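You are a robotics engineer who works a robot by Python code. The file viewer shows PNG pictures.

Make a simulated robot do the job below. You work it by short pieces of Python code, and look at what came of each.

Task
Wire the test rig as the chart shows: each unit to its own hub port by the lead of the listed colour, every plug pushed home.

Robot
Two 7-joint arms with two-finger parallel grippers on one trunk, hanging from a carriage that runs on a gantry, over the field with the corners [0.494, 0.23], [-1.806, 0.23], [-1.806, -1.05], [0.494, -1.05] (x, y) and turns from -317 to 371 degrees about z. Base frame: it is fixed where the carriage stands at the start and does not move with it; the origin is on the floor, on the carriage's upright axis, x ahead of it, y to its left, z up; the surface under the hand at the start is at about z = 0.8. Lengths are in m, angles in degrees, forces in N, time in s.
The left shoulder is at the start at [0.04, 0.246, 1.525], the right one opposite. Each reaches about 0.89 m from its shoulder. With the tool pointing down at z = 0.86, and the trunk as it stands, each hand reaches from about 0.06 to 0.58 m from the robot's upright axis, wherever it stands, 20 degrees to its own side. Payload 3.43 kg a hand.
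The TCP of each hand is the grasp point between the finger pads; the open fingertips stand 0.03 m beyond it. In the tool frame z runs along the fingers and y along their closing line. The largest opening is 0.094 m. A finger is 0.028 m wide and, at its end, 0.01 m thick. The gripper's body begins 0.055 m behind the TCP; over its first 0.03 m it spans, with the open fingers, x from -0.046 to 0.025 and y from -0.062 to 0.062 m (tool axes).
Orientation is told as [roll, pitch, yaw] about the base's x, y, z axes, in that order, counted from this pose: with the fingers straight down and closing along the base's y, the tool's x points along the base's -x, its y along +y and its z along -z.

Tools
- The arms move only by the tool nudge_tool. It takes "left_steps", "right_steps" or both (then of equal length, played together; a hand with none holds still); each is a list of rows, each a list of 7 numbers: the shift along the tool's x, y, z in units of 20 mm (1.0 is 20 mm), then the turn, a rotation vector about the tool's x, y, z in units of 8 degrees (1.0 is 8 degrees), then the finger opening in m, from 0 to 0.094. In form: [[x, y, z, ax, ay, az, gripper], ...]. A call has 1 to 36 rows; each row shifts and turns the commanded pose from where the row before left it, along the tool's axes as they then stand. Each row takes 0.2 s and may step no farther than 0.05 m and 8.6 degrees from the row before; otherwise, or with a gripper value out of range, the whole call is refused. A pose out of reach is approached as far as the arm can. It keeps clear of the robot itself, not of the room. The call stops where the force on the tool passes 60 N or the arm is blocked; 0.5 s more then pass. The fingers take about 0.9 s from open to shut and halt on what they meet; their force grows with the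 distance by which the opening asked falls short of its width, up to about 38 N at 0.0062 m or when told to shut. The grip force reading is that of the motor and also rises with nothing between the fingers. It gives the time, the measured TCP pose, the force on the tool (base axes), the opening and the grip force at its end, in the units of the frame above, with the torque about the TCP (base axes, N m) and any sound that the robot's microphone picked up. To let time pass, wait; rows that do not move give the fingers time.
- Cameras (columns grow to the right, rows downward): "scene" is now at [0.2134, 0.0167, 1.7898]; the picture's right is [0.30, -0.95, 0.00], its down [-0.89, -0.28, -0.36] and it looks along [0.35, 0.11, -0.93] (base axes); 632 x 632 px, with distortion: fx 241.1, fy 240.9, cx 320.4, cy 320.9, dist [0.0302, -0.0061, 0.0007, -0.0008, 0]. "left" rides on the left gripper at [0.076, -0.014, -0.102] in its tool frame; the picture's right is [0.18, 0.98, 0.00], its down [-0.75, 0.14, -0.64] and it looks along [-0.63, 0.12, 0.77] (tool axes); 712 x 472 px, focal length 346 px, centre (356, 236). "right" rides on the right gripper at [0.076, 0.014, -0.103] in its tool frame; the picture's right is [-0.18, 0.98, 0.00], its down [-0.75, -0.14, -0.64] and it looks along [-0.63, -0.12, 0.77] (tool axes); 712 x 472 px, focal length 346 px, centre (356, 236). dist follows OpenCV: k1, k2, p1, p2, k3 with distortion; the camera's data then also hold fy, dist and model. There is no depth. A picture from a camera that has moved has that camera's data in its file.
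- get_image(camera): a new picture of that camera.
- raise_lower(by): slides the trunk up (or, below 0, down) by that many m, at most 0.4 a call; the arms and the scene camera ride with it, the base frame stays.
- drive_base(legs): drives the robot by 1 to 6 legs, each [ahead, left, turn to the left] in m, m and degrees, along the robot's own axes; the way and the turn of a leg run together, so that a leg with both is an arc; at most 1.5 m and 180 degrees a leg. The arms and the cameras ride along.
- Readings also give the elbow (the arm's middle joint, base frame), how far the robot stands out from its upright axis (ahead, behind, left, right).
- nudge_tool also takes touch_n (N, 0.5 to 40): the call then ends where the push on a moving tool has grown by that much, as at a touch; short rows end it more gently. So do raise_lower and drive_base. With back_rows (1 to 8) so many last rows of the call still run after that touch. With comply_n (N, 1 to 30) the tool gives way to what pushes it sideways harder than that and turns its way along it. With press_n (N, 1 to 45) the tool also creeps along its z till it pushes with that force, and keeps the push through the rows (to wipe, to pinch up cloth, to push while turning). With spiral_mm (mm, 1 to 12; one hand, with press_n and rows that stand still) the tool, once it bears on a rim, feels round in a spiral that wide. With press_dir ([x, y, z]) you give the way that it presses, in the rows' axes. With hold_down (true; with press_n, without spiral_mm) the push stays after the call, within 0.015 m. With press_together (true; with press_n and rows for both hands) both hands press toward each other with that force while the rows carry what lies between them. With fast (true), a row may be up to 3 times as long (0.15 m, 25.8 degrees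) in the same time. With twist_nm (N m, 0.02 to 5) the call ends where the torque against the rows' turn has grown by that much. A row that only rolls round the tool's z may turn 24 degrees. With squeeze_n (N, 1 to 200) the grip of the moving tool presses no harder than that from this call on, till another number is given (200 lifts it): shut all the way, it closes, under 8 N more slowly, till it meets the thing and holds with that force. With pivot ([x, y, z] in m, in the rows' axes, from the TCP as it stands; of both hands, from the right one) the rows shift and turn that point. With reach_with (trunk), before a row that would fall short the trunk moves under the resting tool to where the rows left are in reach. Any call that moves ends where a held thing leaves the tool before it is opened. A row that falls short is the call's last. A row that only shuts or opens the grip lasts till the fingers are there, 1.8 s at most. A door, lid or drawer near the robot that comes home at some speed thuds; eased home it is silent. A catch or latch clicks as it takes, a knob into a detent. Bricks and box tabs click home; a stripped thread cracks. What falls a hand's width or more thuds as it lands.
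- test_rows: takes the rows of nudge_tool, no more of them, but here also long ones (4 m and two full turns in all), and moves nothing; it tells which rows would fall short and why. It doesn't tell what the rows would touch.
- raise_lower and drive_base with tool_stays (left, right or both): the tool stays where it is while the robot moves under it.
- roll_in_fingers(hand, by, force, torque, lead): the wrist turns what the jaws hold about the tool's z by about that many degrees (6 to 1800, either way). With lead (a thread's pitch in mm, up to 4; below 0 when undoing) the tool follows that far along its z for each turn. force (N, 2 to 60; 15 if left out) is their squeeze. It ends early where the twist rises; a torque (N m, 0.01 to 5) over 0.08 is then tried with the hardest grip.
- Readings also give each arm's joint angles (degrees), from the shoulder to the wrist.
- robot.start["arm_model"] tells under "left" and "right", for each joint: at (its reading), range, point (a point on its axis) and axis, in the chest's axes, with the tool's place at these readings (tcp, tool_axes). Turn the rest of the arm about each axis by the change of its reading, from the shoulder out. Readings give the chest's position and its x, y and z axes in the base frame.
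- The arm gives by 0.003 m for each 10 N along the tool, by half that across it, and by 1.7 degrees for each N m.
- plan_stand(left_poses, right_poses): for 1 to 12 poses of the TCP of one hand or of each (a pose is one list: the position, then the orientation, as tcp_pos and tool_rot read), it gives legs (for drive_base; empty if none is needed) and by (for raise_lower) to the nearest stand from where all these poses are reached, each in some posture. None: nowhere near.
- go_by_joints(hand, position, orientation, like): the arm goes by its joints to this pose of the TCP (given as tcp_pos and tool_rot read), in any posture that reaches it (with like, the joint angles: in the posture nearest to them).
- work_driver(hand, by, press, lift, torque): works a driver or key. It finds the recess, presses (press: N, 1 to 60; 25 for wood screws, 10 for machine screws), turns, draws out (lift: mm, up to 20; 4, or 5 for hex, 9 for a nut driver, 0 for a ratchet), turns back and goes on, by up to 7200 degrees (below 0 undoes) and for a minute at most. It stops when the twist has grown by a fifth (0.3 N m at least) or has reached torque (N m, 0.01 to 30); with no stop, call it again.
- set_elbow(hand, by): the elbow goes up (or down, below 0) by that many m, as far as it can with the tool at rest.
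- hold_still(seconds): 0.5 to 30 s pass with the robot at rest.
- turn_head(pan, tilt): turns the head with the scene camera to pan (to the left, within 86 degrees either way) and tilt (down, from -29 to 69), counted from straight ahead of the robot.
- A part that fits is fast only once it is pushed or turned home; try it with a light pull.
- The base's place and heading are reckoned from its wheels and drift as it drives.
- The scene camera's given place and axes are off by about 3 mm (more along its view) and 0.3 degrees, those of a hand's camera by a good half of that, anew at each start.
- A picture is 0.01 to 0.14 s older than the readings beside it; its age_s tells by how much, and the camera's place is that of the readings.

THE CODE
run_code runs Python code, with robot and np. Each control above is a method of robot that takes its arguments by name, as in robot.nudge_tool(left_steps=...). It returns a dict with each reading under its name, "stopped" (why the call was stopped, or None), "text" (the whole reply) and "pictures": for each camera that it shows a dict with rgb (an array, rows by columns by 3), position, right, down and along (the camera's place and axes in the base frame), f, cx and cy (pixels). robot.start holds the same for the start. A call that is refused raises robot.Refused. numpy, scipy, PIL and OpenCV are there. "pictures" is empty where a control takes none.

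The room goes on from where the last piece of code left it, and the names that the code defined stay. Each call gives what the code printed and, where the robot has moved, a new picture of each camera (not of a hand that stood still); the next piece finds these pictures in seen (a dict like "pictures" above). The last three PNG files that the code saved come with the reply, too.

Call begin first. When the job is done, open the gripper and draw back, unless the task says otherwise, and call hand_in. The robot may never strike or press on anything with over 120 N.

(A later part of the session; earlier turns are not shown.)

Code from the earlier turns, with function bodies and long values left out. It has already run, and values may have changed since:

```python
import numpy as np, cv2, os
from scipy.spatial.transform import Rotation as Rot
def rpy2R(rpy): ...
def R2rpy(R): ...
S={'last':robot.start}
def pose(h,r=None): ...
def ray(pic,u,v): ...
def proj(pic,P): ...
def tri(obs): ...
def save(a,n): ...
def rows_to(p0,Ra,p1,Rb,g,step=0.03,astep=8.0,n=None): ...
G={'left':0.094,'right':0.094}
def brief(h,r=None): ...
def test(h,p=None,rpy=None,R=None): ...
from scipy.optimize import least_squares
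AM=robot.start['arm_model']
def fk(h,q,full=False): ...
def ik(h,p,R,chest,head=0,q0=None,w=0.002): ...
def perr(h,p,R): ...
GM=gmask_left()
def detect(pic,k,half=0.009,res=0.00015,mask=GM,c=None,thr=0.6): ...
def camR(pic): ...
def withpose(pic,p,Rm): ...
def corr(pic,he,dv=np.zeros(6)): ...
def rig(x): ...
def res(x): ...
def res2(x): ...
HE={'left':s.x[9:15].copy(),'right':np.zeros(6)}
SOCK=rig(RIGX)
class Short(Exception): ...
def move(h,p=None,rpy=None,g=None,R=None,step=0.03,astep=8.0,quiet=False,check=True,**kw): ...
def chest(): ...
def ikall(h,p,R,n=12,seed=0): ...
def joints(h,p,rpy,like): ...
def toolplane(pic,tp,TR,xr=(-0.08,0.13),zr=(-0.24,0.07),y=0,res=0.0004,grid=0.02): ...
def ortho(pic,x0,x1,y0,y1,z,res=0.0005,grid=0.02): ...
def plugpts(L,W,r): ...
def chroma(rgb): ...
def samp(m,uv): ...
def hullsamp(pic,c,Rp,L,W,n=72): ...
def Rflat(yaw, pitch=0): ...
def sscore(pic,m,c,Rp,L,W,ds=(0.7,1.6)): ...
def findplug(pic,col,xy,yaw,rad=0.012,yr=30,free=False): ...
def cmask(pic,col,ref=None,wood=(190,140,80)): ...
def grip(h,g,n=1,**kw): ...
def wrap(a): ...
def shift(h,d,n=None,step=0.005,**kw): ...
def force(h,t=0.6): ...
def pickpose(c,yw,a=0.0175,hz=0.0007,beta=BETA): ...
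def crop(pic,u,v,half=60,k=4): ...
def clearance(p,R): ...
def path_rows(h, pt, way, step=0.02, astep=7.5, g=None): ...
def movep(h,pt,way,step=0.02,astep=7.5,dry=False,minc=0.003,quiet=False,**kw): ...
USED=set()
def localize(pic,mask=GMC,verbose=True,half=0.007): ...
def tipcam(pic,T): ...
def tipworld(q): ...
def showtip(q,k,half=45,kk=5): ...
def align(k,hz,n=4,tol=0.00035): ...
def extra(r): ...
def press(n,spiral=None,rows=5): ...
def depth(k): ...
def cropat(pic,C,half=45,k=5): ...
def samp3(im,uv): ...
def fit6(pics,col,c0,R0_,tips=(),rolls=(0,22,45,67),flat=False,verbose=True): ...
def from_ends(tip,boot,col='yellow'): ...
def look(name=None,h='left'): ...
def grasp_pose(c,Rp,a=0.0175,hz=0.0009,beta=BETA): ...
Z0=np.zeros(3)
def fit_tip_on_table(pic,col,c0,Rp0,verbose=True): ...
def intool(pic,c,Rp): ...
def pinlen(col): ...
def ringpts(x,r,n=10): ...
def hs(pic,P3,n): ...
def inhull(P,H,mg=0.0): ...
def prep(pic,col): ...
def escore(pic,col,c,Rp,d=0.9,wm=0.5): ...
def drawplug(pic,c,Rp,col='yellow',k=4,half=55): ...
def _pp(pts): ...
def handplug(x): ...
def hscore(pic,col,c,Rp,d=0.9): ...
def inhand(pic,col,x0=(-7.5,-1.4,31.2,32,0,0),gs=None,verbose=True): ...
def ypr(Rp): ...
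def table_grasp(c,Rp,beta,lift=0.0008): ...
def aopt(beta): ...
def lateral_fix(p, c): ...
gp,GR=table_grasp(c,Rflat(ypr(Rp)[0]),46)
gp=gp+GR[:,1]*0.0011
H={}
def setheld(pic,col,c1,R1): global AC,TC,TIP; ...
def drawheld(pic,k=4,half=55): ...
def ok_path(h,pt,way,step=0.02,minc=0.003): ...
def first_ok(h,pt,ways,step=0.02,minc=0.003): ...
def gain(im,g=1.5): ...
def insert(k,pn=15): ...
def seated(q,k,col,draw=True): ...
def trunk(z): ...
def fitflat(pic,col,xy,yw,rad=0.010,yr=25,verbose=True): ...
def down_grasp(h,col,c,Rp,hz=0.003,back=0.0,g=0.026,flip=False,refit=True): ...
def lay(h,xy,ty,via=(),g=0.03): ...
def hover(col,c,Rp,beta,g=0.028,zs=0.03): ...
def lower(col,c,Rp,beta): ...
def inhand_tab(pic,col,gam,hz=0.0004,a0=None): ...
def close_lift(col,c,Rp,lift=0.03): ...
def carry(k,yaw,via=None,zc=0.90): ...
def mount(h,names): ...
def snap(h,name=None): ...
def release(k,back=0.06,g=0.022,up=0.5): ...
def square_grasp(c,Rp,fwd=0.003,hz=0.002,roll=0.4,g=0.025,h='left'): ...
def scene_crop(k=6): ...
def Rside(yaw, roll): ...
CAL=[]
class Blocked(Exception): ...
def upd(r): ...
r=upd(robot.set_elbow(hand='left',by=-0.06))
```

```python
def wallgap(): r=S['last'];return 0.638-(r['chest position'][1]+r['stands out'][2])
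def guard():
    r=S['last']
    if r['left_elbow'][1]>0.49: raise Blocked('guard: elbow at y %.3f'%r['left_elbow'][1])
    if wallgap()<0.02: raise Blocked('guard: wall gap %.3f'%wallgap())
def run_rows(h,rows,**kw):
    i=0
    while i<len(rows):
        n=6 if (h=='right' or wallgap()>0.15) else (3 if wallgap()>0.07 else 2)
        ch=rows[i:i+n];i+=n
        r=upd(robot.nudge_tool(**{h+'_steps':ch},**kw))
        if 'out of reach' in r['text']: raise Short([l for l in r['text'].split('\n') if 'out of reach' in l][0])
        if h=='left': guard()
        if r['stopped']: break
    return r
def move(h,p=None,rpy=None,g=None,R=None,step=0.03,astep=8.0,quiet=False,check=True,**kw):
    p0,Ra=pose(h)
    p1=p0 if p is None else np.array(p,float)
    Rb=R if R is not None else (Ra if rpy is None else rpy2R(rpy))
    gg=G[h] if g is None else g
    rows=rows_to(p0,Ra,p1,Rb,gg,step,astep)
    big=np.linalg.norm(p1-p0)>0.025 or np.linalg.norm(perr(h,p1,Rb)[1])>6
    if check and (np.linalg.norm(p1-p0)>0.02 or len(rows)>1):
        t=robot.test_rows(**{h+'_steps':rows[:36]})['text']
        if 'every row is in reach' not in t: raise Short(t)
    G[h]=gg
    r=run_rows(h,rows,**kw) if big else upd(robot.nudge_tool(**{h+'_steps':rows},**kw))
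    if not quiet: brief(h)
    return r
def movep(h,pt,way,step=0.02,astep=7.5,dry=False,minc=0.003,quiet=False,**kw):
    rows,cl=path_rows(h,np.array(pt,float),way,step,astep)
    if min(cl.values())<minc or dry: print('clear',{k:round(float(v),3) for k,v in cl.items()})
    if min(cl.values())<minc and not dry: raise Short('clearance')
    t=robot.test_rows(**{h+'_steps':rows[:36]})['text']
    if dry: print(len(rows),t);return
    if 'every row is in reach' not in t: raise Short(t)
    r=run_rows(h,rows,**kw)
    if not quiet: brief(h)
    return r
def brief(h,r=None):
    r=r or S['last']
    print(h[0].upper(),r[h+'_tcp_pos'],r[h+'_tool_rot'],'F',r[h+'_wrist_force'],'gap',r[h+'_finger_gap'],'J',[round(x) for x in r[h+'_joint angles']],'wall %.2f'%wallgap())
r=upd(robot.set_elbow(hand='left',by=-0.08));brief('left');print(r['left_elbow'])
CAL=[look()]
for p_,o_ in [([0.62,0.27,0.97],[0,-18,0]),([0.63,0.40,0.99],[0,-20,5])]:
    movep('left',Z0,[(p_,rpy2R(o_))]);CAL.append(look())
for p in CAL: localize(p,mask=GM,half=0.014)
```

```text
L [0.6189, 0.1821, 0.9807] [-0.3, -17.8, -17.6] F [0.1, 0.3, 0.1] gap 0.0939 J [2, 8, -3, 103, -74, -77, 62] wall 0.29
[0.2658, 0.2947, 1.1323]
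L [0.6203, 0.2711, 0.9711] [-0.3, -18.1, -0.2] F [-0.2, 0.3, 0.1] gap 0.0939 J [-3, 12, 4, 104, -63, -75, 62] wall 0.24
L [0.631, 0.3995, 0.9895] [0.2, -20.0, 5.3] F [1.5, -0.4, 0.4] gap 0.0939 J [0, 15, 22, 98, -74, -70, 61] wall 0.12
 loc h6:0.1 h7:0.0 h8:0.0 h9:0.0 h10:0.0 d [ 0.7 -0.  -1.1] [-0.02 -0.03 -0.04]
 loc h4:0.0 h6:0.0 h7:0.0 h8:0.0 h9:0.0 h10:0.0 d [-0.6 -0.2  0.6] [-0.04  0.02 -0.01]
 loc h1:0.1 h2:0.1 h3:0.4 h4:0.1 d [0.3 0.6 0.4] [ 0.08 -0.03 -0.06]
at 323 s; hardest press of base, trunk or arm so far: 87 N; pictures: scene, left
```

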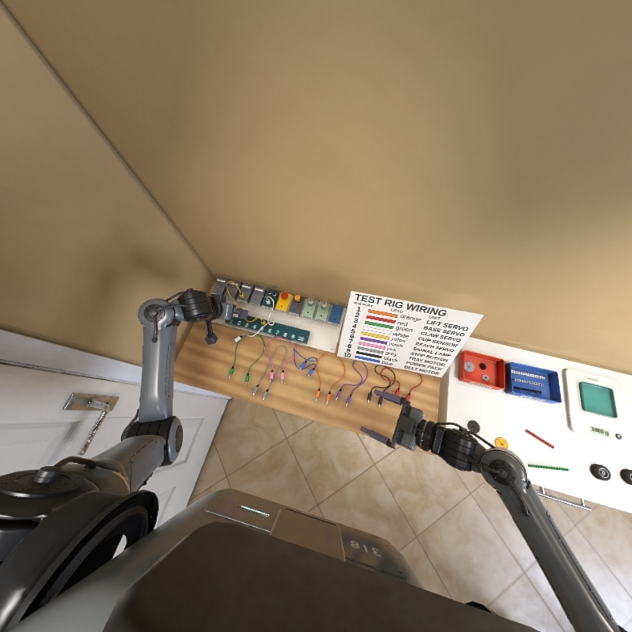

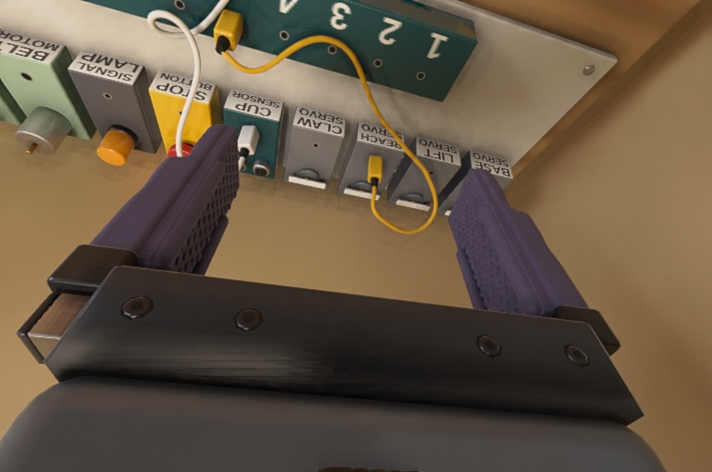

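```python
r=upd(robot.set_elbow(hand='left',by=-0.04));brief('left');print(r['left_elbow'])
movep('left',Z0,[([0.56,0.44,0.97],rpy2R([0,-25,0]))])
RC=[]
for p_,o_ in [([0.52,0.05,1.0],[0,-40,55]),([0.60,0.13,0.96],[0,-25,35]),([0.62,0.15,0.95],[0,-12,5]),([0.64,0.17,0.95],[0,-22,60]),([0.60,0.14,0.93],[0,-35,15])]:
    movep('right',Z0,[(p_,rpy2R(o_))]);RC.append(look(h='right'))
save(np.vstack([np.hstack([x['rgb'][::-1,::-1] for x in RC[i:i+2]]) for i in (1,3)]),'a.png')
```

```text
L [0.6307, 0.3991, 0.9891] [0.0, -19.9, 5.3] F [0.0, -0.6, 0.0] gap 0.0939 J [2, 0, 34, 101, -60, -80, 32] wall 0.16
[0.2645, 0.2754, 1.1264]
L [0.5611, 0.442, 0.9678] [0.5, -25.0, -0.1] F [0.0, -0.5, 0.0] gap 0.0939 J [-7, 0, 44, 105, -67, -66, 26] wall 0.11
R [0.5204, 0.0505, 0.9998] [0.0, -40.0, 55.0] F [-1.1, -0.4, -0.5] gap 0.094 J [-6, 16, -40, 113, -26, -55, 17] wall 0.11
R [0.5982, 0.1294, 0.9615] [0.1, -24.9, 34.9] F [0.1, -0.1, -0.6] gap 0.094 J [12, -2, -53, 86, -1, -71, 20] wall 0.11
R [0.6214, 0.1486, 0.949] [-0.1, -12.0, 4.8] F [-0.3, -0.3, 0.5] gap 0.094 J [26, -12, -52, 64, -27, -80, 75] wall 0.11
R [0.6382, 0.1716, 0.9488] [0.0, -21.9, 60.0] F [0.7, -0.5, 0.1] gap 0.094 J [36, -6, -59, 60, -46, -51, 45] wall 0.11
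R [0.6001, 0.1386, 0.9288] [0.2, -34.9, 15.0] F [-0.3, -0.3, 0.4] gap 0.094 J [31, 3, -85, 78, 6, -66, 67] wall 0.11
at 340 s; hardest press of base, trunk or arm so far: 87 N; pictures: scene, right, left, a.png
```

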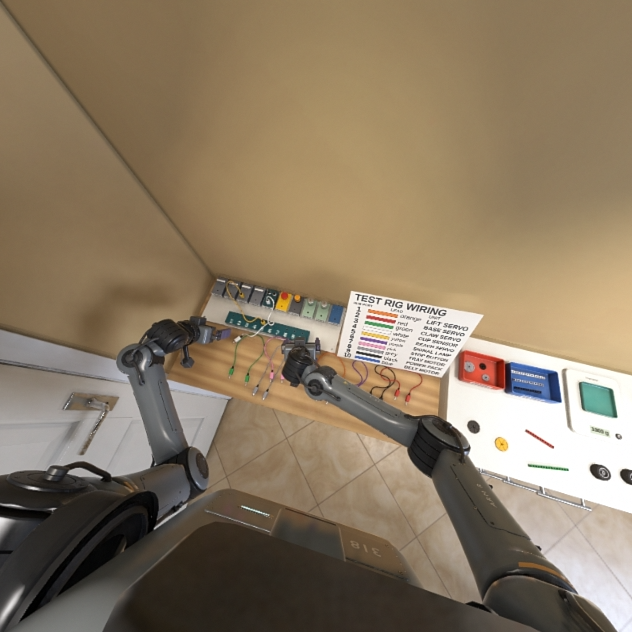

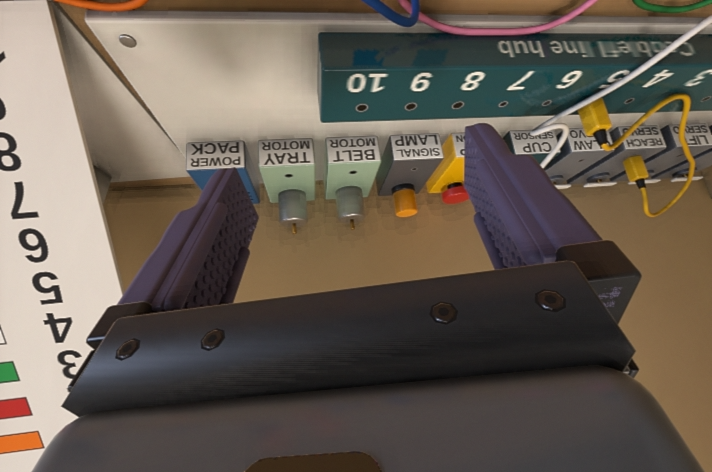

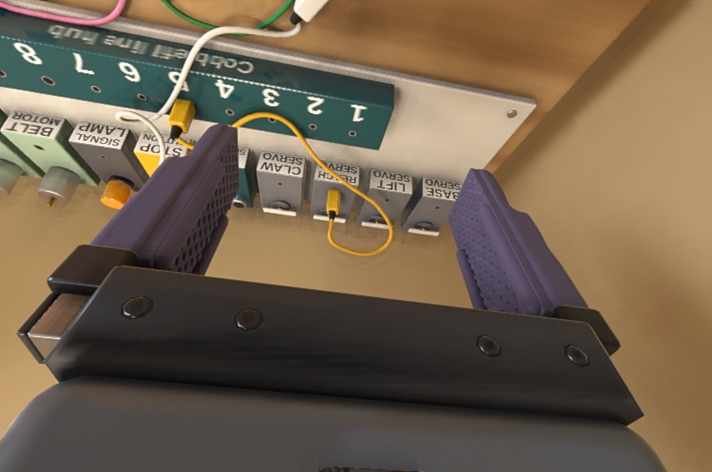

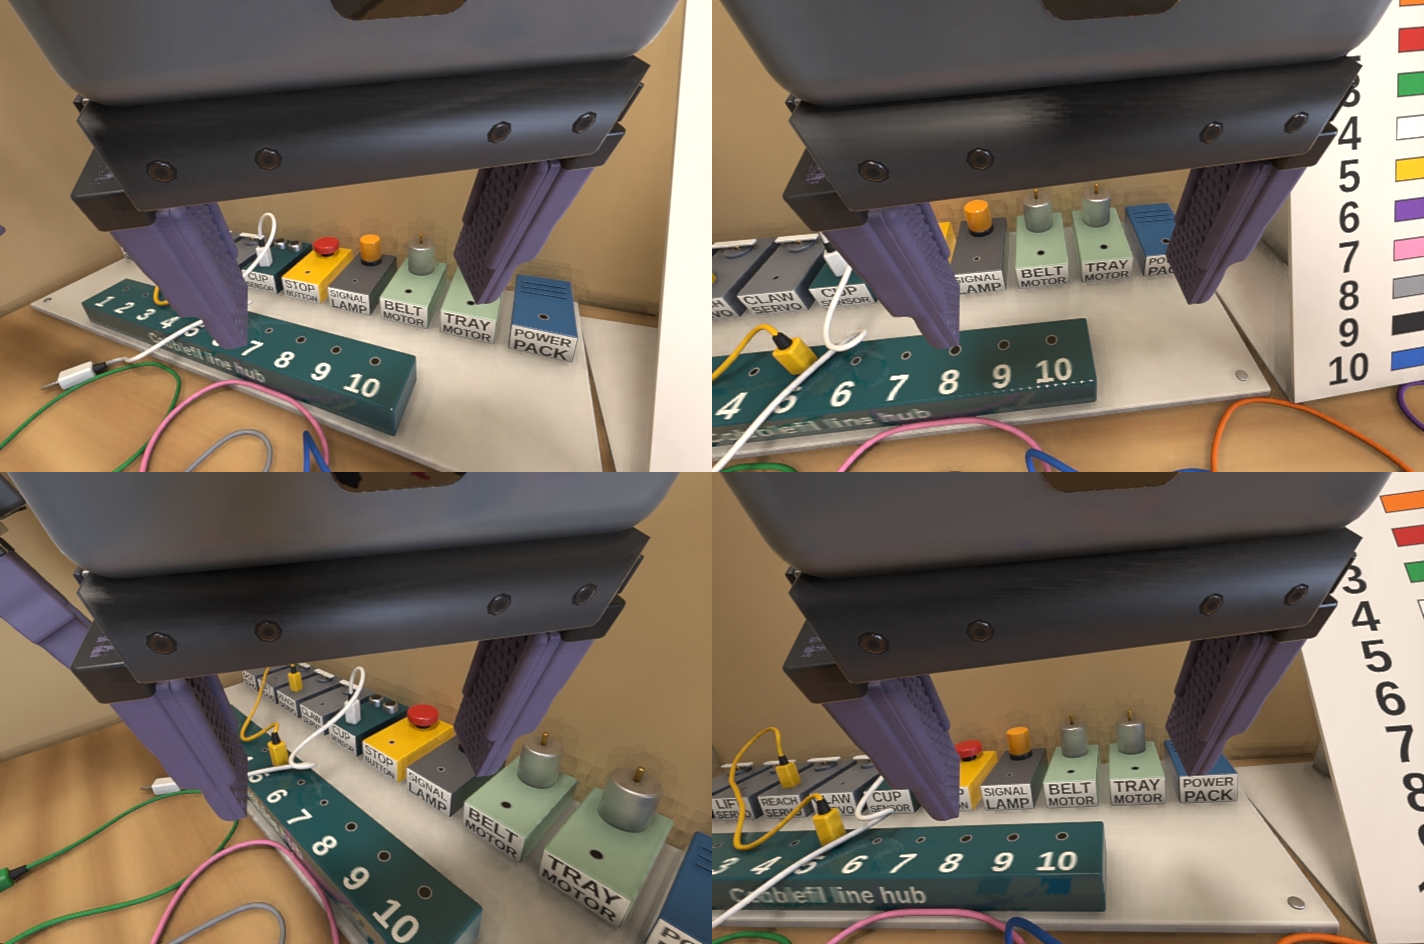

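```python
GMR=np.zeros((472,712),np.uint8);cv2.fillPoly(GMR,[np.array([(0,472),(60,400),(85,310),(175,205),(215,163),(242,163),(262,215),(235,305),(488,272),(460,190),(460,120),(495,120),(540,152),(600,238),(645,270),(640,370),(712,472)])],1)
OB=[]
for i,p in enumerate(RC[1:]):
    for k in SOCK:
        if k in USED or np.linalg.norm(SOCK[k]-p['position'])>0.3: continue
        d=detect(p,k,half=0.014,mask=GMR,thr=0.72)
        if d: OB.append((i,k,d[0]))
def resr(x):
    cs=[corr(RC[1+i],x[:6],x[6+6*i:12+6*i]) for i in range(4)];out=[]
    for i,k,uv in OB: out+=list((proj(cs[i],SOCK[k])[0]-uv)/0.15)
    out+=list(x[:3]/0.002)+list(x[3:6]/0.003)
    for i in range(4): out+=list(x[6+6*i:9+6*i]/0.0006)+list(x[9+6*i:12+6*i]/0.002)
    return np.array(out)
s=least_squares(resr,np.zeros(30),loss='soft_l1',x_scale=0.001)
HE['right']=s.x[:6].copy();print(len(OB),np.round(s.x[:6]*1000,2),np.median(np.abs(s.fun[:2*len(OB)]))*0.15,np.round(s.x[6:].reshape(4,6)*1000,1))
movep('right',Z0,[([0.54,0.04,0.99],rpy2R([0,-50,50])),([0.50,-0.02,0.98],rpy2R([0,-75,70]))])
def natural(h,p,rpy,q0=(0,3,10,95,0,-70,0),j5=0):
    R=rpy2R(rpy);ch=chest();rg=np.array(AM[h]['range'])
    def f(q):
        t,Rt=fk(h,q);return np.r_[(t+ch-p)*10,Rot.from_matrix(R.T@Rt).as_rotvec()*3,(q[4]-j5)*0.0005,(q[1]-5)*0.0008]
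    q=least_squares(f,np.array(q0,float),bounds=(rg[:,0]+4,rg[:,1]-4)).x;return q
def simjoints(h,q1):
    q0=np.array(S['last'][h+'_joint angles']);cl={};ym=-9
    for s_ in np.linspace(0,1,15):
        t,R,P=fk(h,q0+(q1-q0)*s_,True);ym=max(ym,(P[3:,1]+chest()[1]).max())
        for k,v in clearance(t+chest(),R).items(): cl[k]=min(cl.get(k,9),round(float(v),3))
    return cl,ym
movep('left',Z0,[([0.54,0.36,0.97],rpy2R([0,-25,0]))])
q=natural('left',np.array([0.54,0.36,0.97]),[0,-25,0]);print(np.round(q),simjoints('left',q))
```

```text
20 [ 0.8   0.67 -0.33 -3.51  1.8   1.28] 0.023351147375066716 [[-0.1 -0.1 -0.5 -1.3  1.   0.2]
 [ 0.6 -0.2  0.9  0.  -3.5 -0.6]
 [-0.2 -1.1  0.2  0.6 -0.1  1.1]
 [ 0.4  0.7 -0.3  1.   0.  -0.1]]
R [0.498, -0.0189, 0.9813] [-1.2, -75.1, 70.9] F [0.7, -0.4, 0.2] gap 0.094 J [38, 46, -110, 102, 25, 10, 39] wall 0.11
L [0.5363, 0.362, 0.9693] [0.1, -25.1, -0.3] F [-0.6, -0.2, -0.1] gap 0.0939 J [-18, -6, 33, 116, -53, -67, 22] wall 0.20
[-21.   4.  25. 116. -54. -64.  35.] ({'left': 0.208, 'rear': 0.274, 'table': 0.202, 'chart': 0.273}, np.float64(0.4002424682716072))
at 346 s; hardest press of base, trunk or arm so far: 87 N; pictures: scene, right, left
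```

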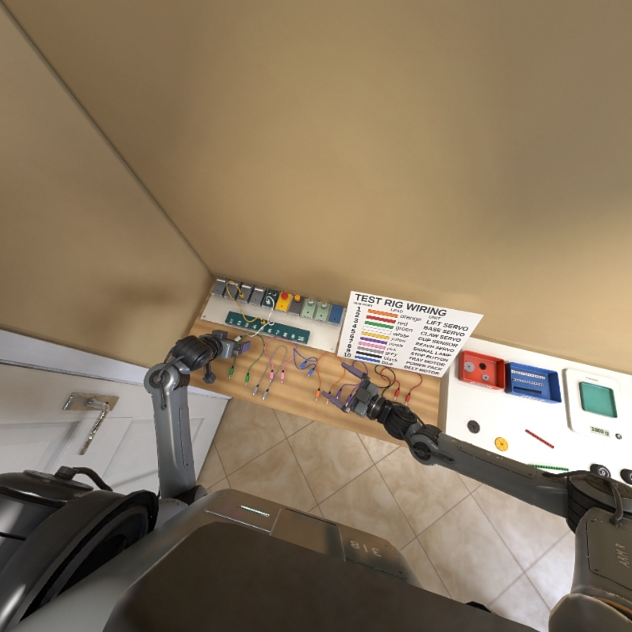

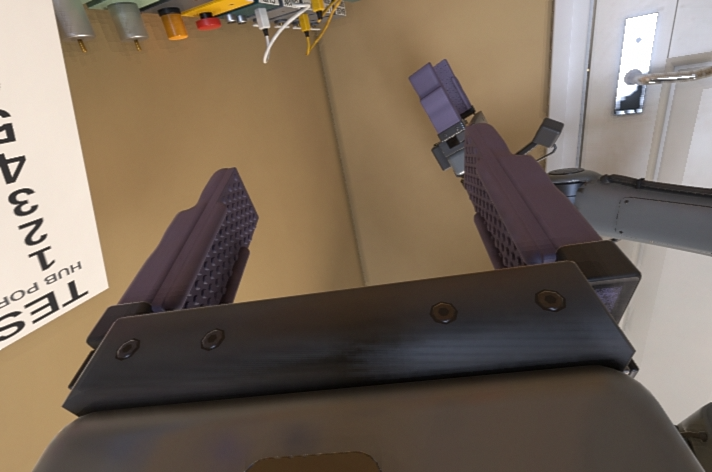

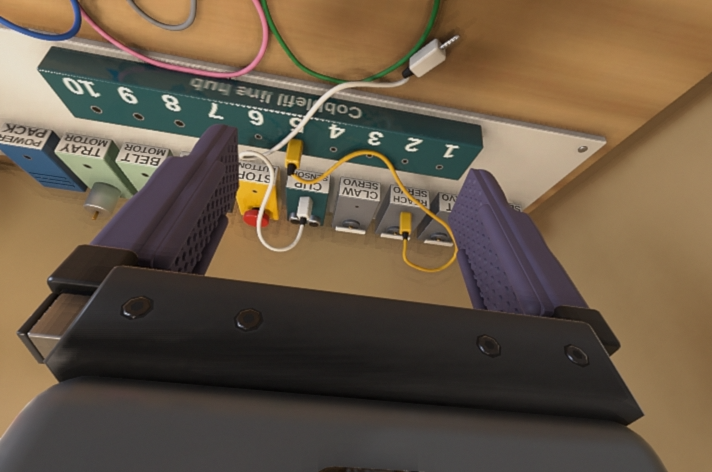

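```python
p0=look()
G['left']=0.05
movep('left',Z0,[([0.575,0.425,0.90],rpy2R([0,-5,-35]))])
pa=look()
c,Rp=fitflat(pa,'white',(0.595,0.41),130,rad=0.015,yr=30)
c,Rp=fit6([pa,p0],'white',c,Rp,rolls=(0,30,60))
save(np.hstack([drawplug(pa,c,Rp,'white',4,50),drawplug(p0,c,Rp,'white',4,50)]),'a.png')
```

```text
L [0.5771, 0.4237, 0.9029] [-0.5, -4.9, -35.0] F [0.0, 0.1, 0.1] gap 0.0672 J [4, 7, 36, 81, -74, -82, 2] wall 0.10
  white flat at [0.5869 0.4083] yaw 145.7 score 1.43
white c [0.5866 0.4086 0.8067] yaw,pitch,roll [145.8  -2.2  -1.3] scores [np.float64(1.53), np.float64(1.53), np.float64(1.52)]
at 349 s; hardest press of base, trunk or arm so far: 87 N; pictures: scene, left, a.png
```

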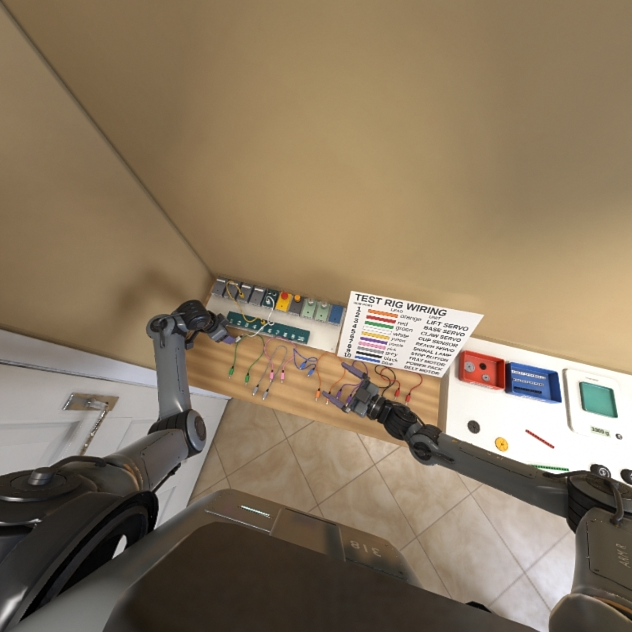

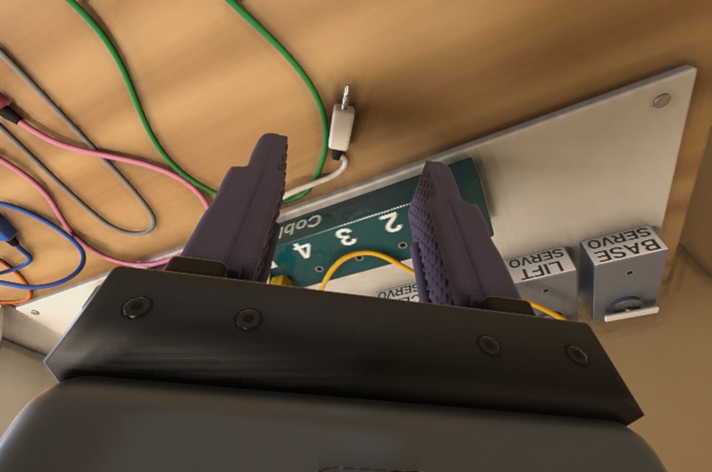

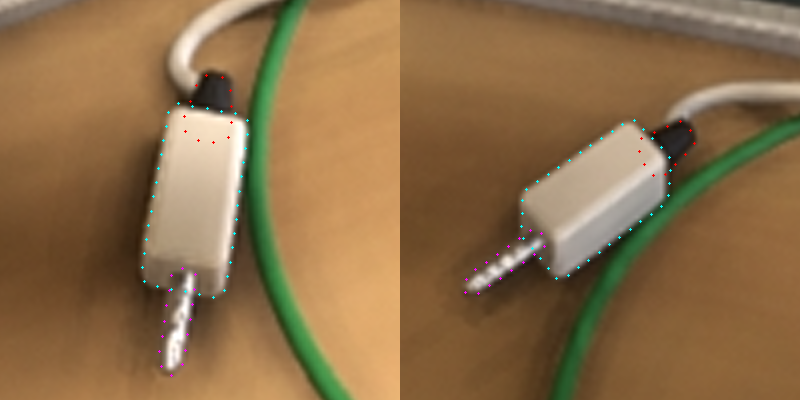

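```python
c,Rp=np.r_[c[:2],0.806],Rflat(ypr(Rp)[0])
square_grasp(c,Rp,fwd=-0.0025,hz=0.005,g=0.024)
a=H['im']
movep('left',Z0,[([0.57,0.39,0.885],rpy2R([0,0,-30])),([0.55,0.28,0.945],rpy2R([0,0,-15]))],step=0.012,astep=5)
p=look('w6')
save(np.hstack([a,crop(p,352,170,55,3)]),'a.png')
```

```text
L [0.5895, 0.4081, 0.8349] [-0.1, -0.1, -34.1] F [0.5, 1.0, 0.1] gap 0.0113 J [4, 16, 14, 69, -50, -70, -1] wall 0.13
L [0.5509, 0.2793, 0.946] [-0.1, 0.1, -15.1] F [-0.5, 0.9, 1.3] gap 0.0113 J [-4, -11, 25, 103, -59, -100, 18] wall 0.26
at 362 s; hardest press of base, trunk or arm so far: 87 N; pictures: scene, left, a.png
```

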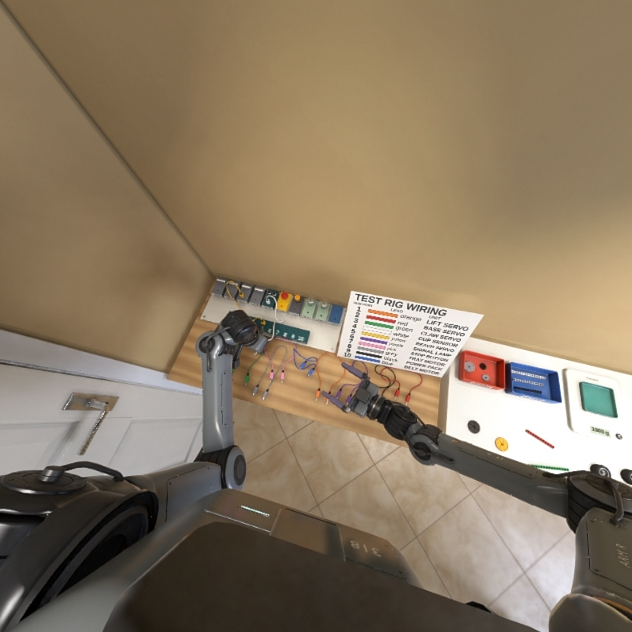

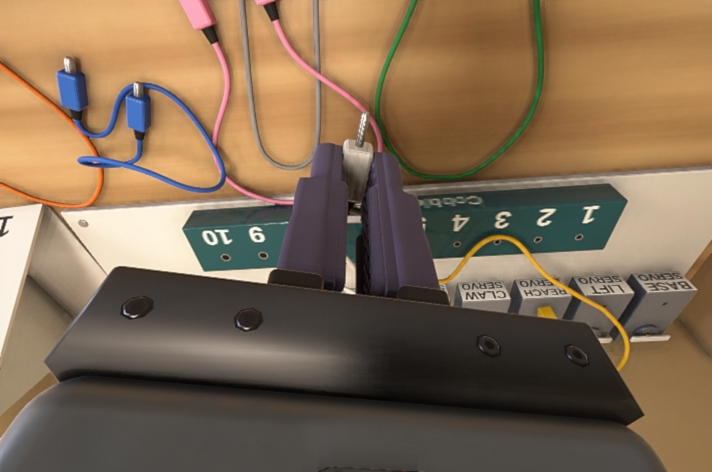

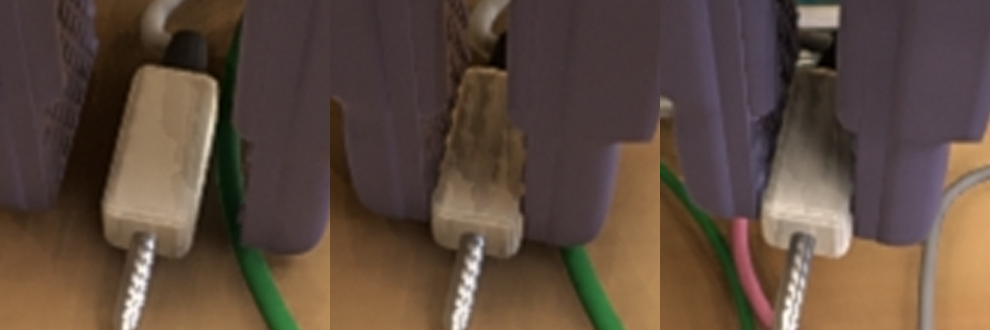

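```python
def tool_tip_from_pixel(pic,u,v,zt):
    tp,TR=pic['tcp'];o,d=ray(pic,u,v);o=TR.T@(o-tp);d=TR.T@d;return o+d*(zt-o[2])/d[2]
tt=tool_tip_from_pixel(p,364,111.5,0.029);print(tt)
LH=dict(c=np.array([tt[0]-0.026,0,0.029]),R=np.diag([1,-1,-1.]))   # plug in the left tool
def plug_world(h,Hd):
    tp,TR=pose(h);return tp+TR@Hd['c'],TR@Hd['R']
def r_pin_pose(c,Rp,gap=0.002):
    # right tool: x along the pin, z horizontal toward the left
    x=Rp[:,0];z=Rp[:,1]*np.sign(Rp[1,1]);R=np.array([x,np.cross(z,x),z]).T
    return c+x*(0.012+gap+0.014)-z*0.022,R
c,Rp=plug_world('left',LH);rp,RR=r_pin_pose(c,Rp);print(c,rp,R2rpy(RR))
G['right']=0.024
movep('right',Z0,[(rp-RR[:,2]*0.12,RR),(rp-RR[:,2]*0.04,RR),(rp,RR)],dry=True)
movep('right',Z0,[(rp-RR[:,2]*0.12,RR),(rp-RR[:,2]*0.04,RR)])
print(test('right',rp,R=RR))
pr=look(h='right');pl=look()
save(np.hstack([drawplug(pr,c,Rp,'white',3,80),drawplug(pl,c,Rp,'white',3,80)]),'a.png')
```

```text
[ 0.02898512 -0.0006971   0.029     ]
[0.54804272 0.28049309 0.91690543] [0.51527859 0.2665469  0.91703109] [ 89.8   0.1 -15.1]
clear {'left': 0.409, 'rear': 0.286, 'table': 0.052, 'chart': 0.121}
20 every row is in reach
R [0.5069, 0.2274, 0.9179] [89.6, 0.3, -15.1] F [-0.8, 0.5, 0.3] gap 0.024 J [19, 0, -84, 50, 9, 34, 114] wall 0.26
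right hand would fall short: row 2 (row 2: the arm would meet the robot's body; short by 0.004 m and 0.0 degrees; the last pose is in reach with the trunk moved by -0.05 m; with reach_with the robot looks for a place from which the rows are in reach)
at 368 s; hardest press of base, trunk or arm so far: 87 N; pictures: scene, right, a.png
```

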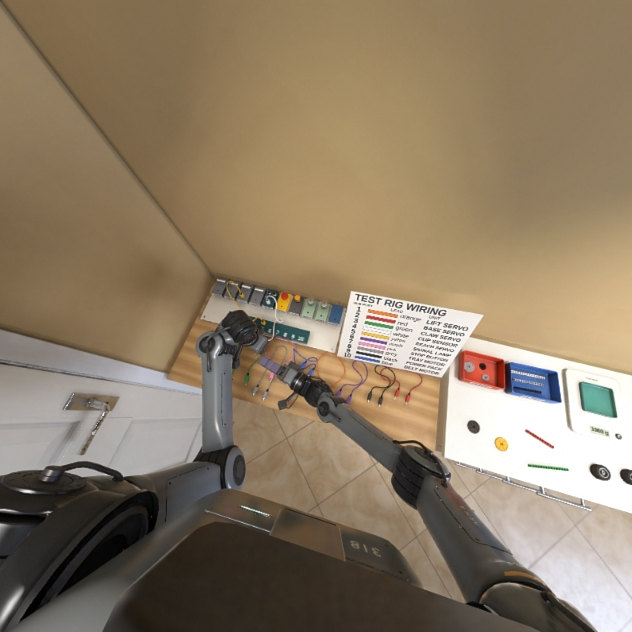

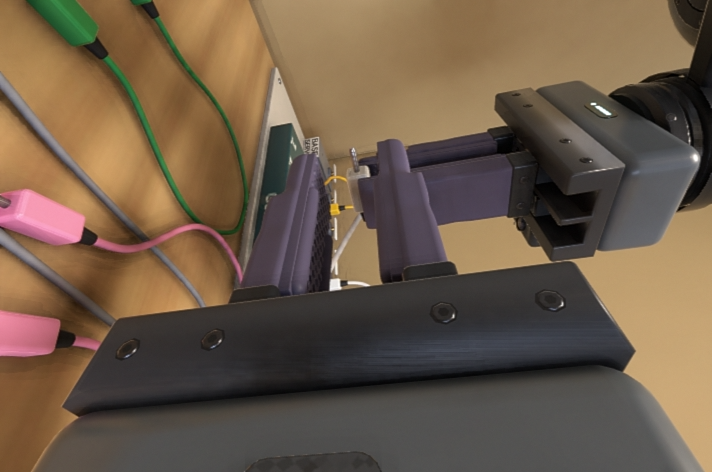

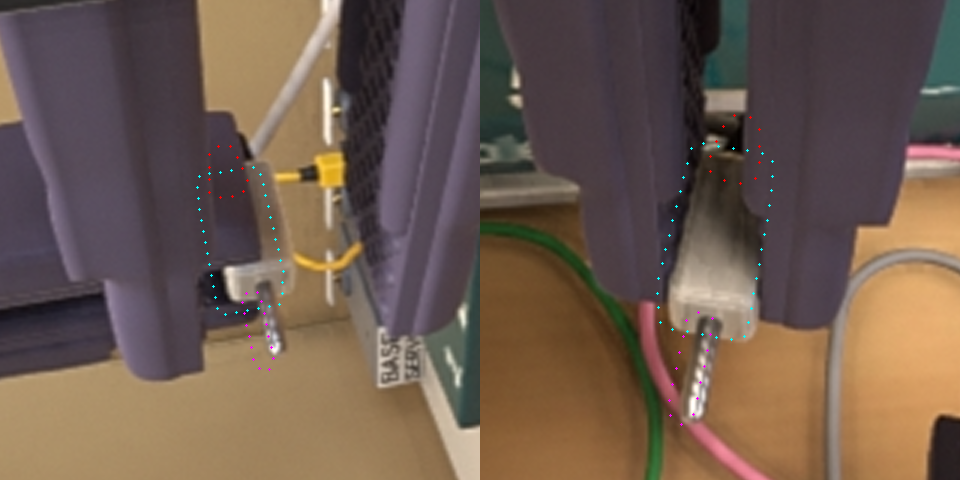

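```python
u,v=proj(pr,c)[0];u0,v0=int(u-80),int(v-80);ur,vr=u0+160-274.5/3,v0+160-352/3
T,e=tri([(pr,ur,vr),(pl,364,111.5)]);print(T,e,'model',c+Rp[:,0]*0.026)
tp,TR=pl['tcp'];LH['c']=TR.T@(T-tp)-[0.026,0,0];LH['c'][1]=0;print(LH['c'])
tpR,TRR=pr['tcp'];tipR=TRR.T@(T-tpR);print('tip in right tool',tipR)
want=np.array([-0.002,0,0.022])
shift('left',TRR@((want-tipR)*[1,1,0]),step=0.003)
shift('left',TRR[:,2]*((want-tipR)[2]+0.018),step=0.006)
pr=look(h='right');pl=look()
c,Rp=plug_world('left',LH)
save(np.hstack([drawplug(pr,c,Rp,'white',3,80),drawplug(pl,c,Rp,'white',3,80)]),'a.png');print(pr['tcp'][1].T@(c+Rp[:,0]*0.026-pr['tcp'][0]))
```

```text
[0.5236122  0.28483201 0.91499394] [array([-0.4, -0.8]), array([-0.7,  1.1])] model [0.52294047 0.28726619 0.91695081]
[0.00221401 0.         0.02990209]
tip in right tool [-0.00152347 -0.00079657  0.05883703]
[-0.00246969 -0.00010341  0.04170968]
at 370 s; hardest press of base, trunk or arm so far: 87 N; pictures: scene, left, a.png
```

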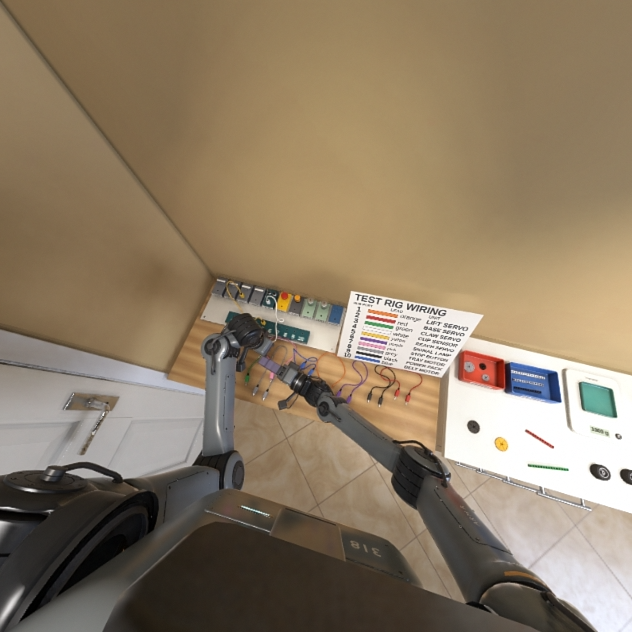

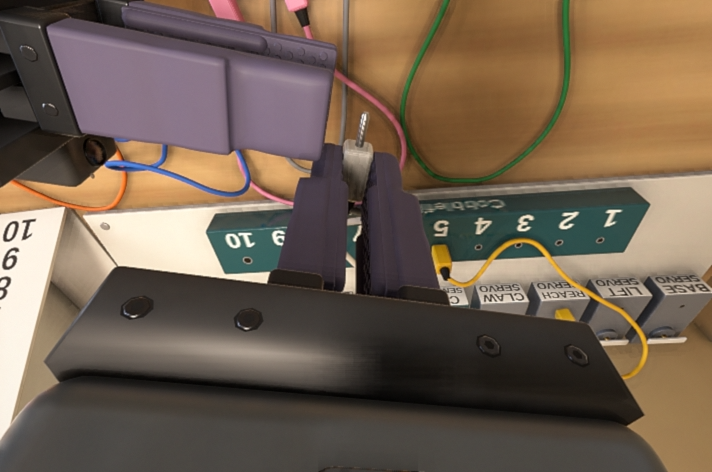

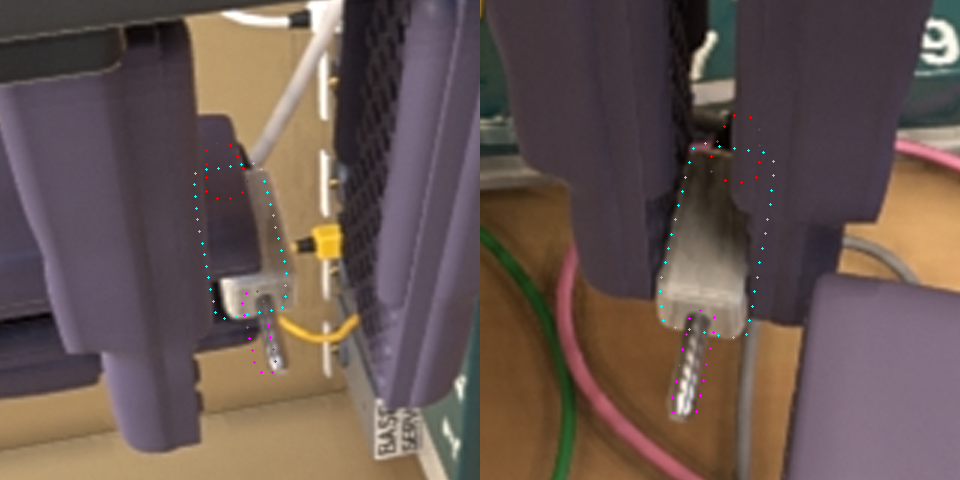

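```python
tpR,TRR=pr['tcp']
r=shift('left',-TRR[:,2]*0.019+TRR[:,1]*0.001,step=0.002,touch_n=3);extra(r)
pr=look(h='right');a=crop(pr,356,165,60,4)
grip('right',0.0,squeeze_n=200);brief('right');brief('left')
pr=look(h='right');pl=look()
save(np.hstack([a,crop(pr,356,165,60,4)]),'a.png')
```

```text
hardest press of base, trunk or arm so far: 87 N
R [0.5068, 0.2274, 0.9183] [89.6, 0.3, -15.1] F [-0.2, 0.0, 1.5] gap 0.0022 J [19, 0, -84, 51, 9, 34, 114] wall 0.29
L [0.5436, 0.2432, 0.9469] [-0.1, 0.1, -15.1] F [0.2, 0.8, -0.5] gap 0.0113 J [-7, -11, 18, 105, -58, -100, 23] wall 0.29
at 375 s; hardest press of base, trunk or arm so far: 87 N; pictures: scene, right, left, a.png
```

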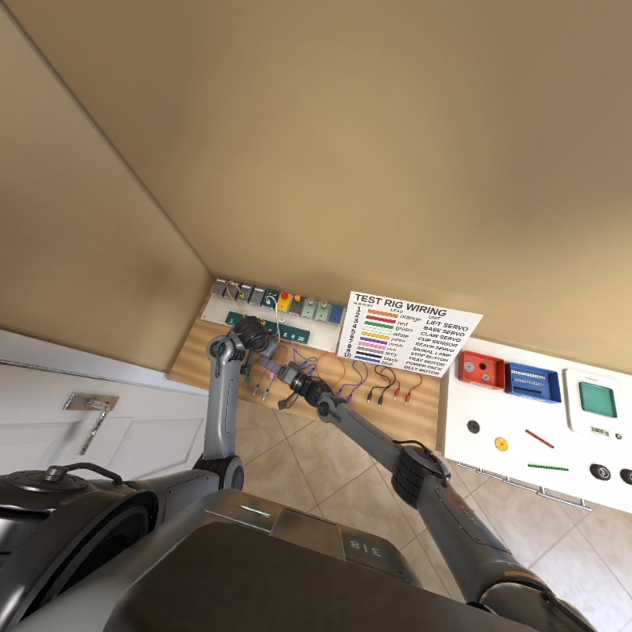

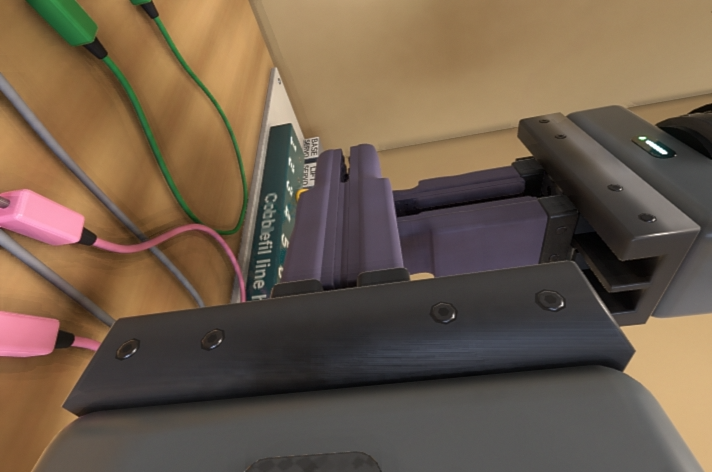

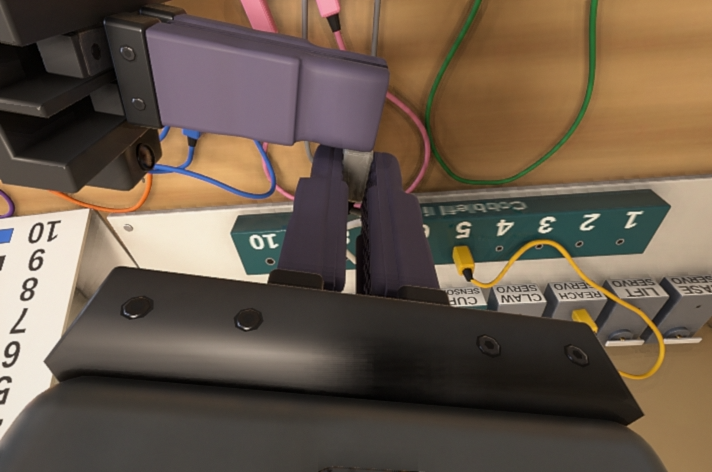

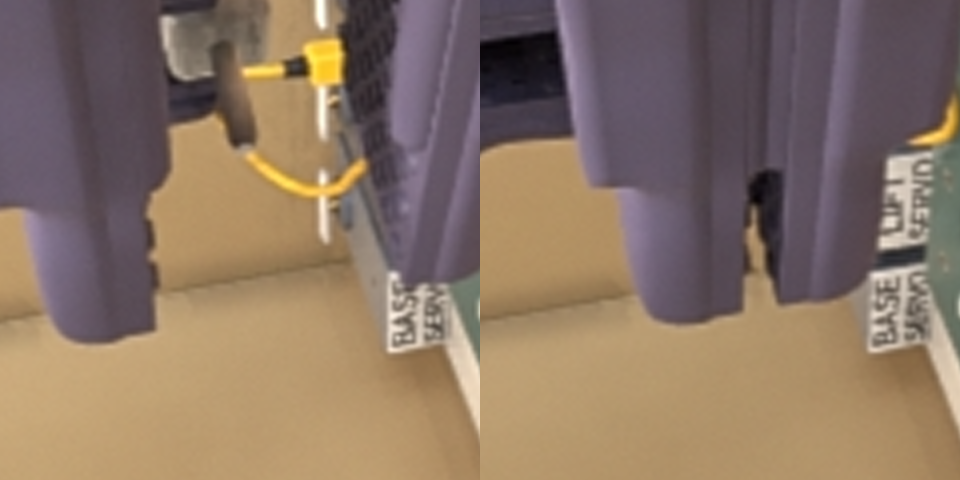

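```python
c,Rp=plug_world('left',LH);tpR,TRR=pose('right');RH=dict(c=TRR.T@(c-tpR),R=TRR.T@Rp);print(RH['c'])
RH['c'][1]=0
def extra(r):
    ks=('time_s','left_','right_','trunk','robot x','stands','chest','head','left joints','right joints','stops so','hardest','stopped in row')
    s=' | '.join(l for l in r['text'].split('\n') if not l.startswith(ks))
    if s: print('  ',s)
grip('left',0.026)
shift('left',[0,0,0.035],step=0.006,touch_n=4)
movep('left',Z0,[([0.52,0.34,1.01],rpy2R([0,-30,-15]))])
RP=Rside(75,0)
movep('right',np.array([0,0,0.022]),[([0.565,0.245,0.935],RP)],step=0.01,astep=6,touch_n=3)
def l_grasp_from_right(beta=35,hz=-0.001,extra_a=0.0008):
    c,Rp=plug_world('right',RH)
    # choose the face that looks toward the robot as the plug's top
    cand=[Rp@Rot.from_euler('x',a,degrees=True).as_matrix() for a in(0,90,180,270)]
    Rq=min(cand,key=lambda R:R[0,2])
    gp,GR=grasp_pose(c,Rq,aopt(beta)+extra_a,hz,beta);return c,Rq,gp,GR
c,Rq,gp,GR=l_grasp_from_right();print(c,gp,R2rpy(GR))
movep('left',Z0,[(gp-GR[:,2]*0.05+[0,0.03,0],GR),(gp-GR[:,2]*0.03,GR)])
pl=look();save(drawplug(pl,c,Rq,'white',4,70),'a.png')
```

```text
[-0.02915158 -0.0010233   0.02479659]
Traceback (most recent call last):
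  File "code82", line 10, in <module>
    movep('left',Z0,[([0.52,0.34,1.01],rpy2R([0,-30,-15]))])
    ~~~~~^^^^^^^^^^^^^^^^^^^^^^^^^^^^^^^^^^^^^^^^^^^^^^^^^^^
  File "code74", line 37, in movep
    if 'every row is in reach' not in t: raise Short(t)
                                         ^^^^^^^^^^^^^^
Short: left hand would fall short: row 3, 5, 6 (row 3: the arm would meet the robot's body; short by 0.017 m and 5.0 degrees; another posture of the arm reaches the last pose; with reach_with the robot looks for a place from which the rows are in reach)
at 378 s; hardest press of base, trunk or arm so far: 87 N; pictures: scene, left
```

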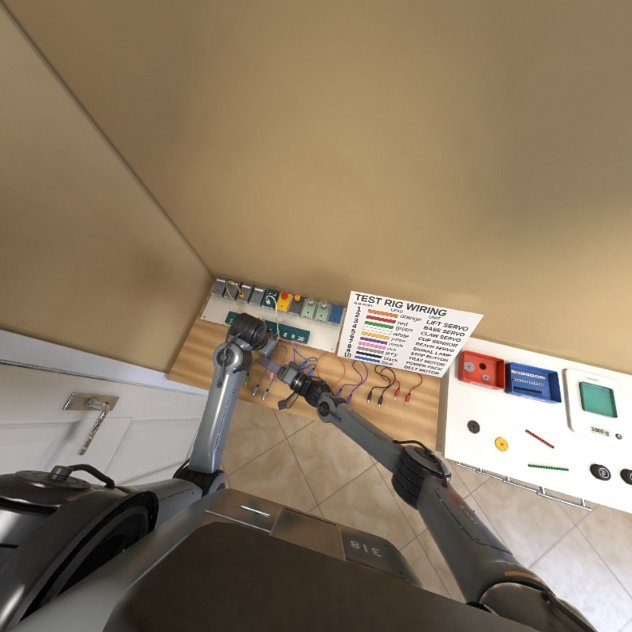

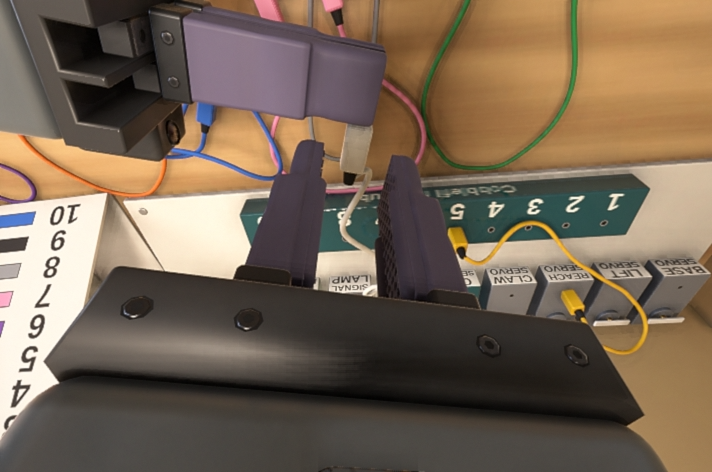

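```python
brief('left');print(S['last']['left_elbow'])
ways=[[([0.56,y1,z1],rpy2R([0,p1,yw1])),([0.55,0.35,1.01],rpy2R([0,-33,-15]))] for z1 in(0.98,0.96) for y1 in(0.32,0.36) for p1 in(0,-15,-25) for yw1 in(-15,10,-40)]
w=first_ok('left',Z0,ways);movep('left',Z0,w);print(S['last']['left_elbow'])
r=upd(robot.set_elbow(hand='left',by=0.025));brief('left');print(r['left_elbow'])
```

```text
L [0.5425, 0.2434, 0.9723] [-0.2, 0.1, -15.1] F [-0.1, 0.0, 0.0] gap 0.0264 J [-12, -4, 5, 112, -17, -101, -4] wall 0.32
[0.1843, 0.2291, 1.1269]
  path 0 left hand would fall short: row 1, 2, 3, 4, 7, 8, 9 (row 1: the arm would meet the robot's body; short by 0.02
  path 1 left hand would fall short: row 1, 2, 3, 4, 9, 10 (row 1: the arm would meet the robot's body; short by 0.018 
  path 2 left hand would fall short: row 1, 2, 3, 4 (row 1: the arm would meet the robot's body; short by 0.02 m and 6.
  path 13 ok
L [0.5499, 0.3467, 1.0103] [0.0, -33.1, -14.9] F [0.1, -0.1, 0.1] gap 0.0264 J [-19, 5, 32, 119, -72, -53, 36] wall 0.15
[0.1406, 0.3009, 1.1379]
L [0.5501, 0.347, 1.0103] [-0.2, -33.0, -14.6] F [-0.4, 0.8, 0.5] gap 0.0264 J [-24, 18, 23, 120, -62, -48, 43] wall 0.14
[0.1214, 0.3674, 1.1609]
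at 384 s; hardest press of base, trunk or arm so far: 87 N; pictures: scene, left
```

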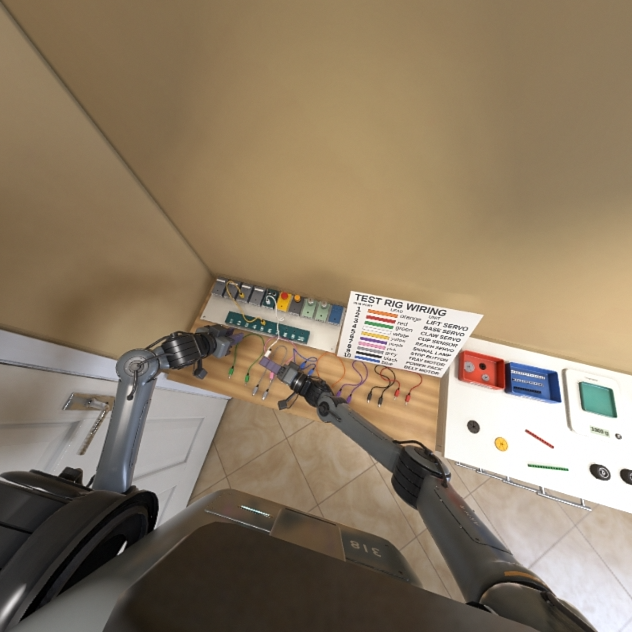

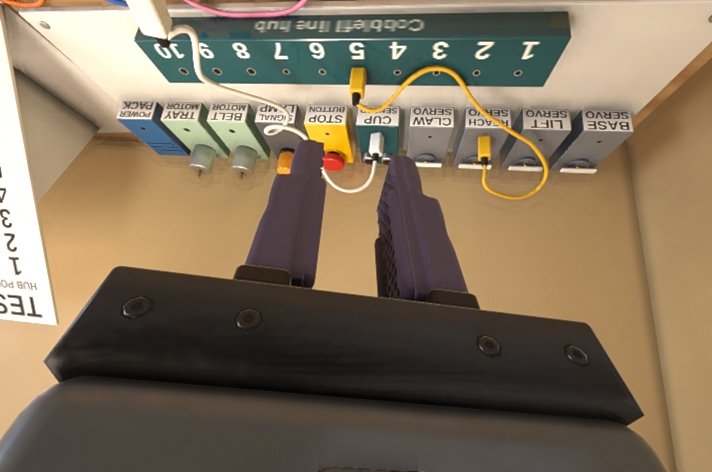

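```python
RP=Rside(75,0)
movep('right',np.array([0,0,0.022]),[([0.57,0.24,0.935],RP)],step=0.01,astep=6,touch_n=3)
def l_grasp_from_right(beta=35,hz=-0.001,extra_a=0.0008):
    c,Rp=plug_world('right',RH)
    cand=[Rp@Rot.from_euler('x',a,degrees=True).as_matrix() for a in(0,90,180,270)]
    Rq=min(cand,key=lambda R:R[0,2])
    gp,GR=grasp_pose(c,Rq,aopt(beta)+extra_a,hz,beta);return c,Rq,gp,GR
c,Rq,gp,GR=l_grasp_from_right();print(c,gp,R2rpy(GR))
movep('left',Z0,[(gp-GR[:,2]*0.06+[0,0.02,0],GR),(gp-GR[:,2]*0.03,GR)])
print(test('left',gp,R=GR))
pl=look();save(drawplug(pl,c,Rq,'white',4,70),'a.png')
```

```text
R [0.5612, 0.2186, 0.935] [-114.3, -89.8, -170.7] F [-0.4, 0.7, -1.4] gap 0.002 J [32, -4, -110, 41, 38, 30, 58] wall 0.14
[0.56751735 0.24253521 0.96418702] [0.54643051 0.24803263 0.98768439] [  0.09986586 -35.28266803 -14.75755322]
L [0.5281, 0.2516, 1.0118] [0.1, -35.3, -15.1] F [0.3, 0.4, 0.0] gap 0.0264 J [-32, 7, 10, 128, -39, -56, 24] wall 0.25
every row is in reach
at 391 s; hardest press of base, trunk or arm so far: 87 N; pictures: scene, right, left, a.png
```

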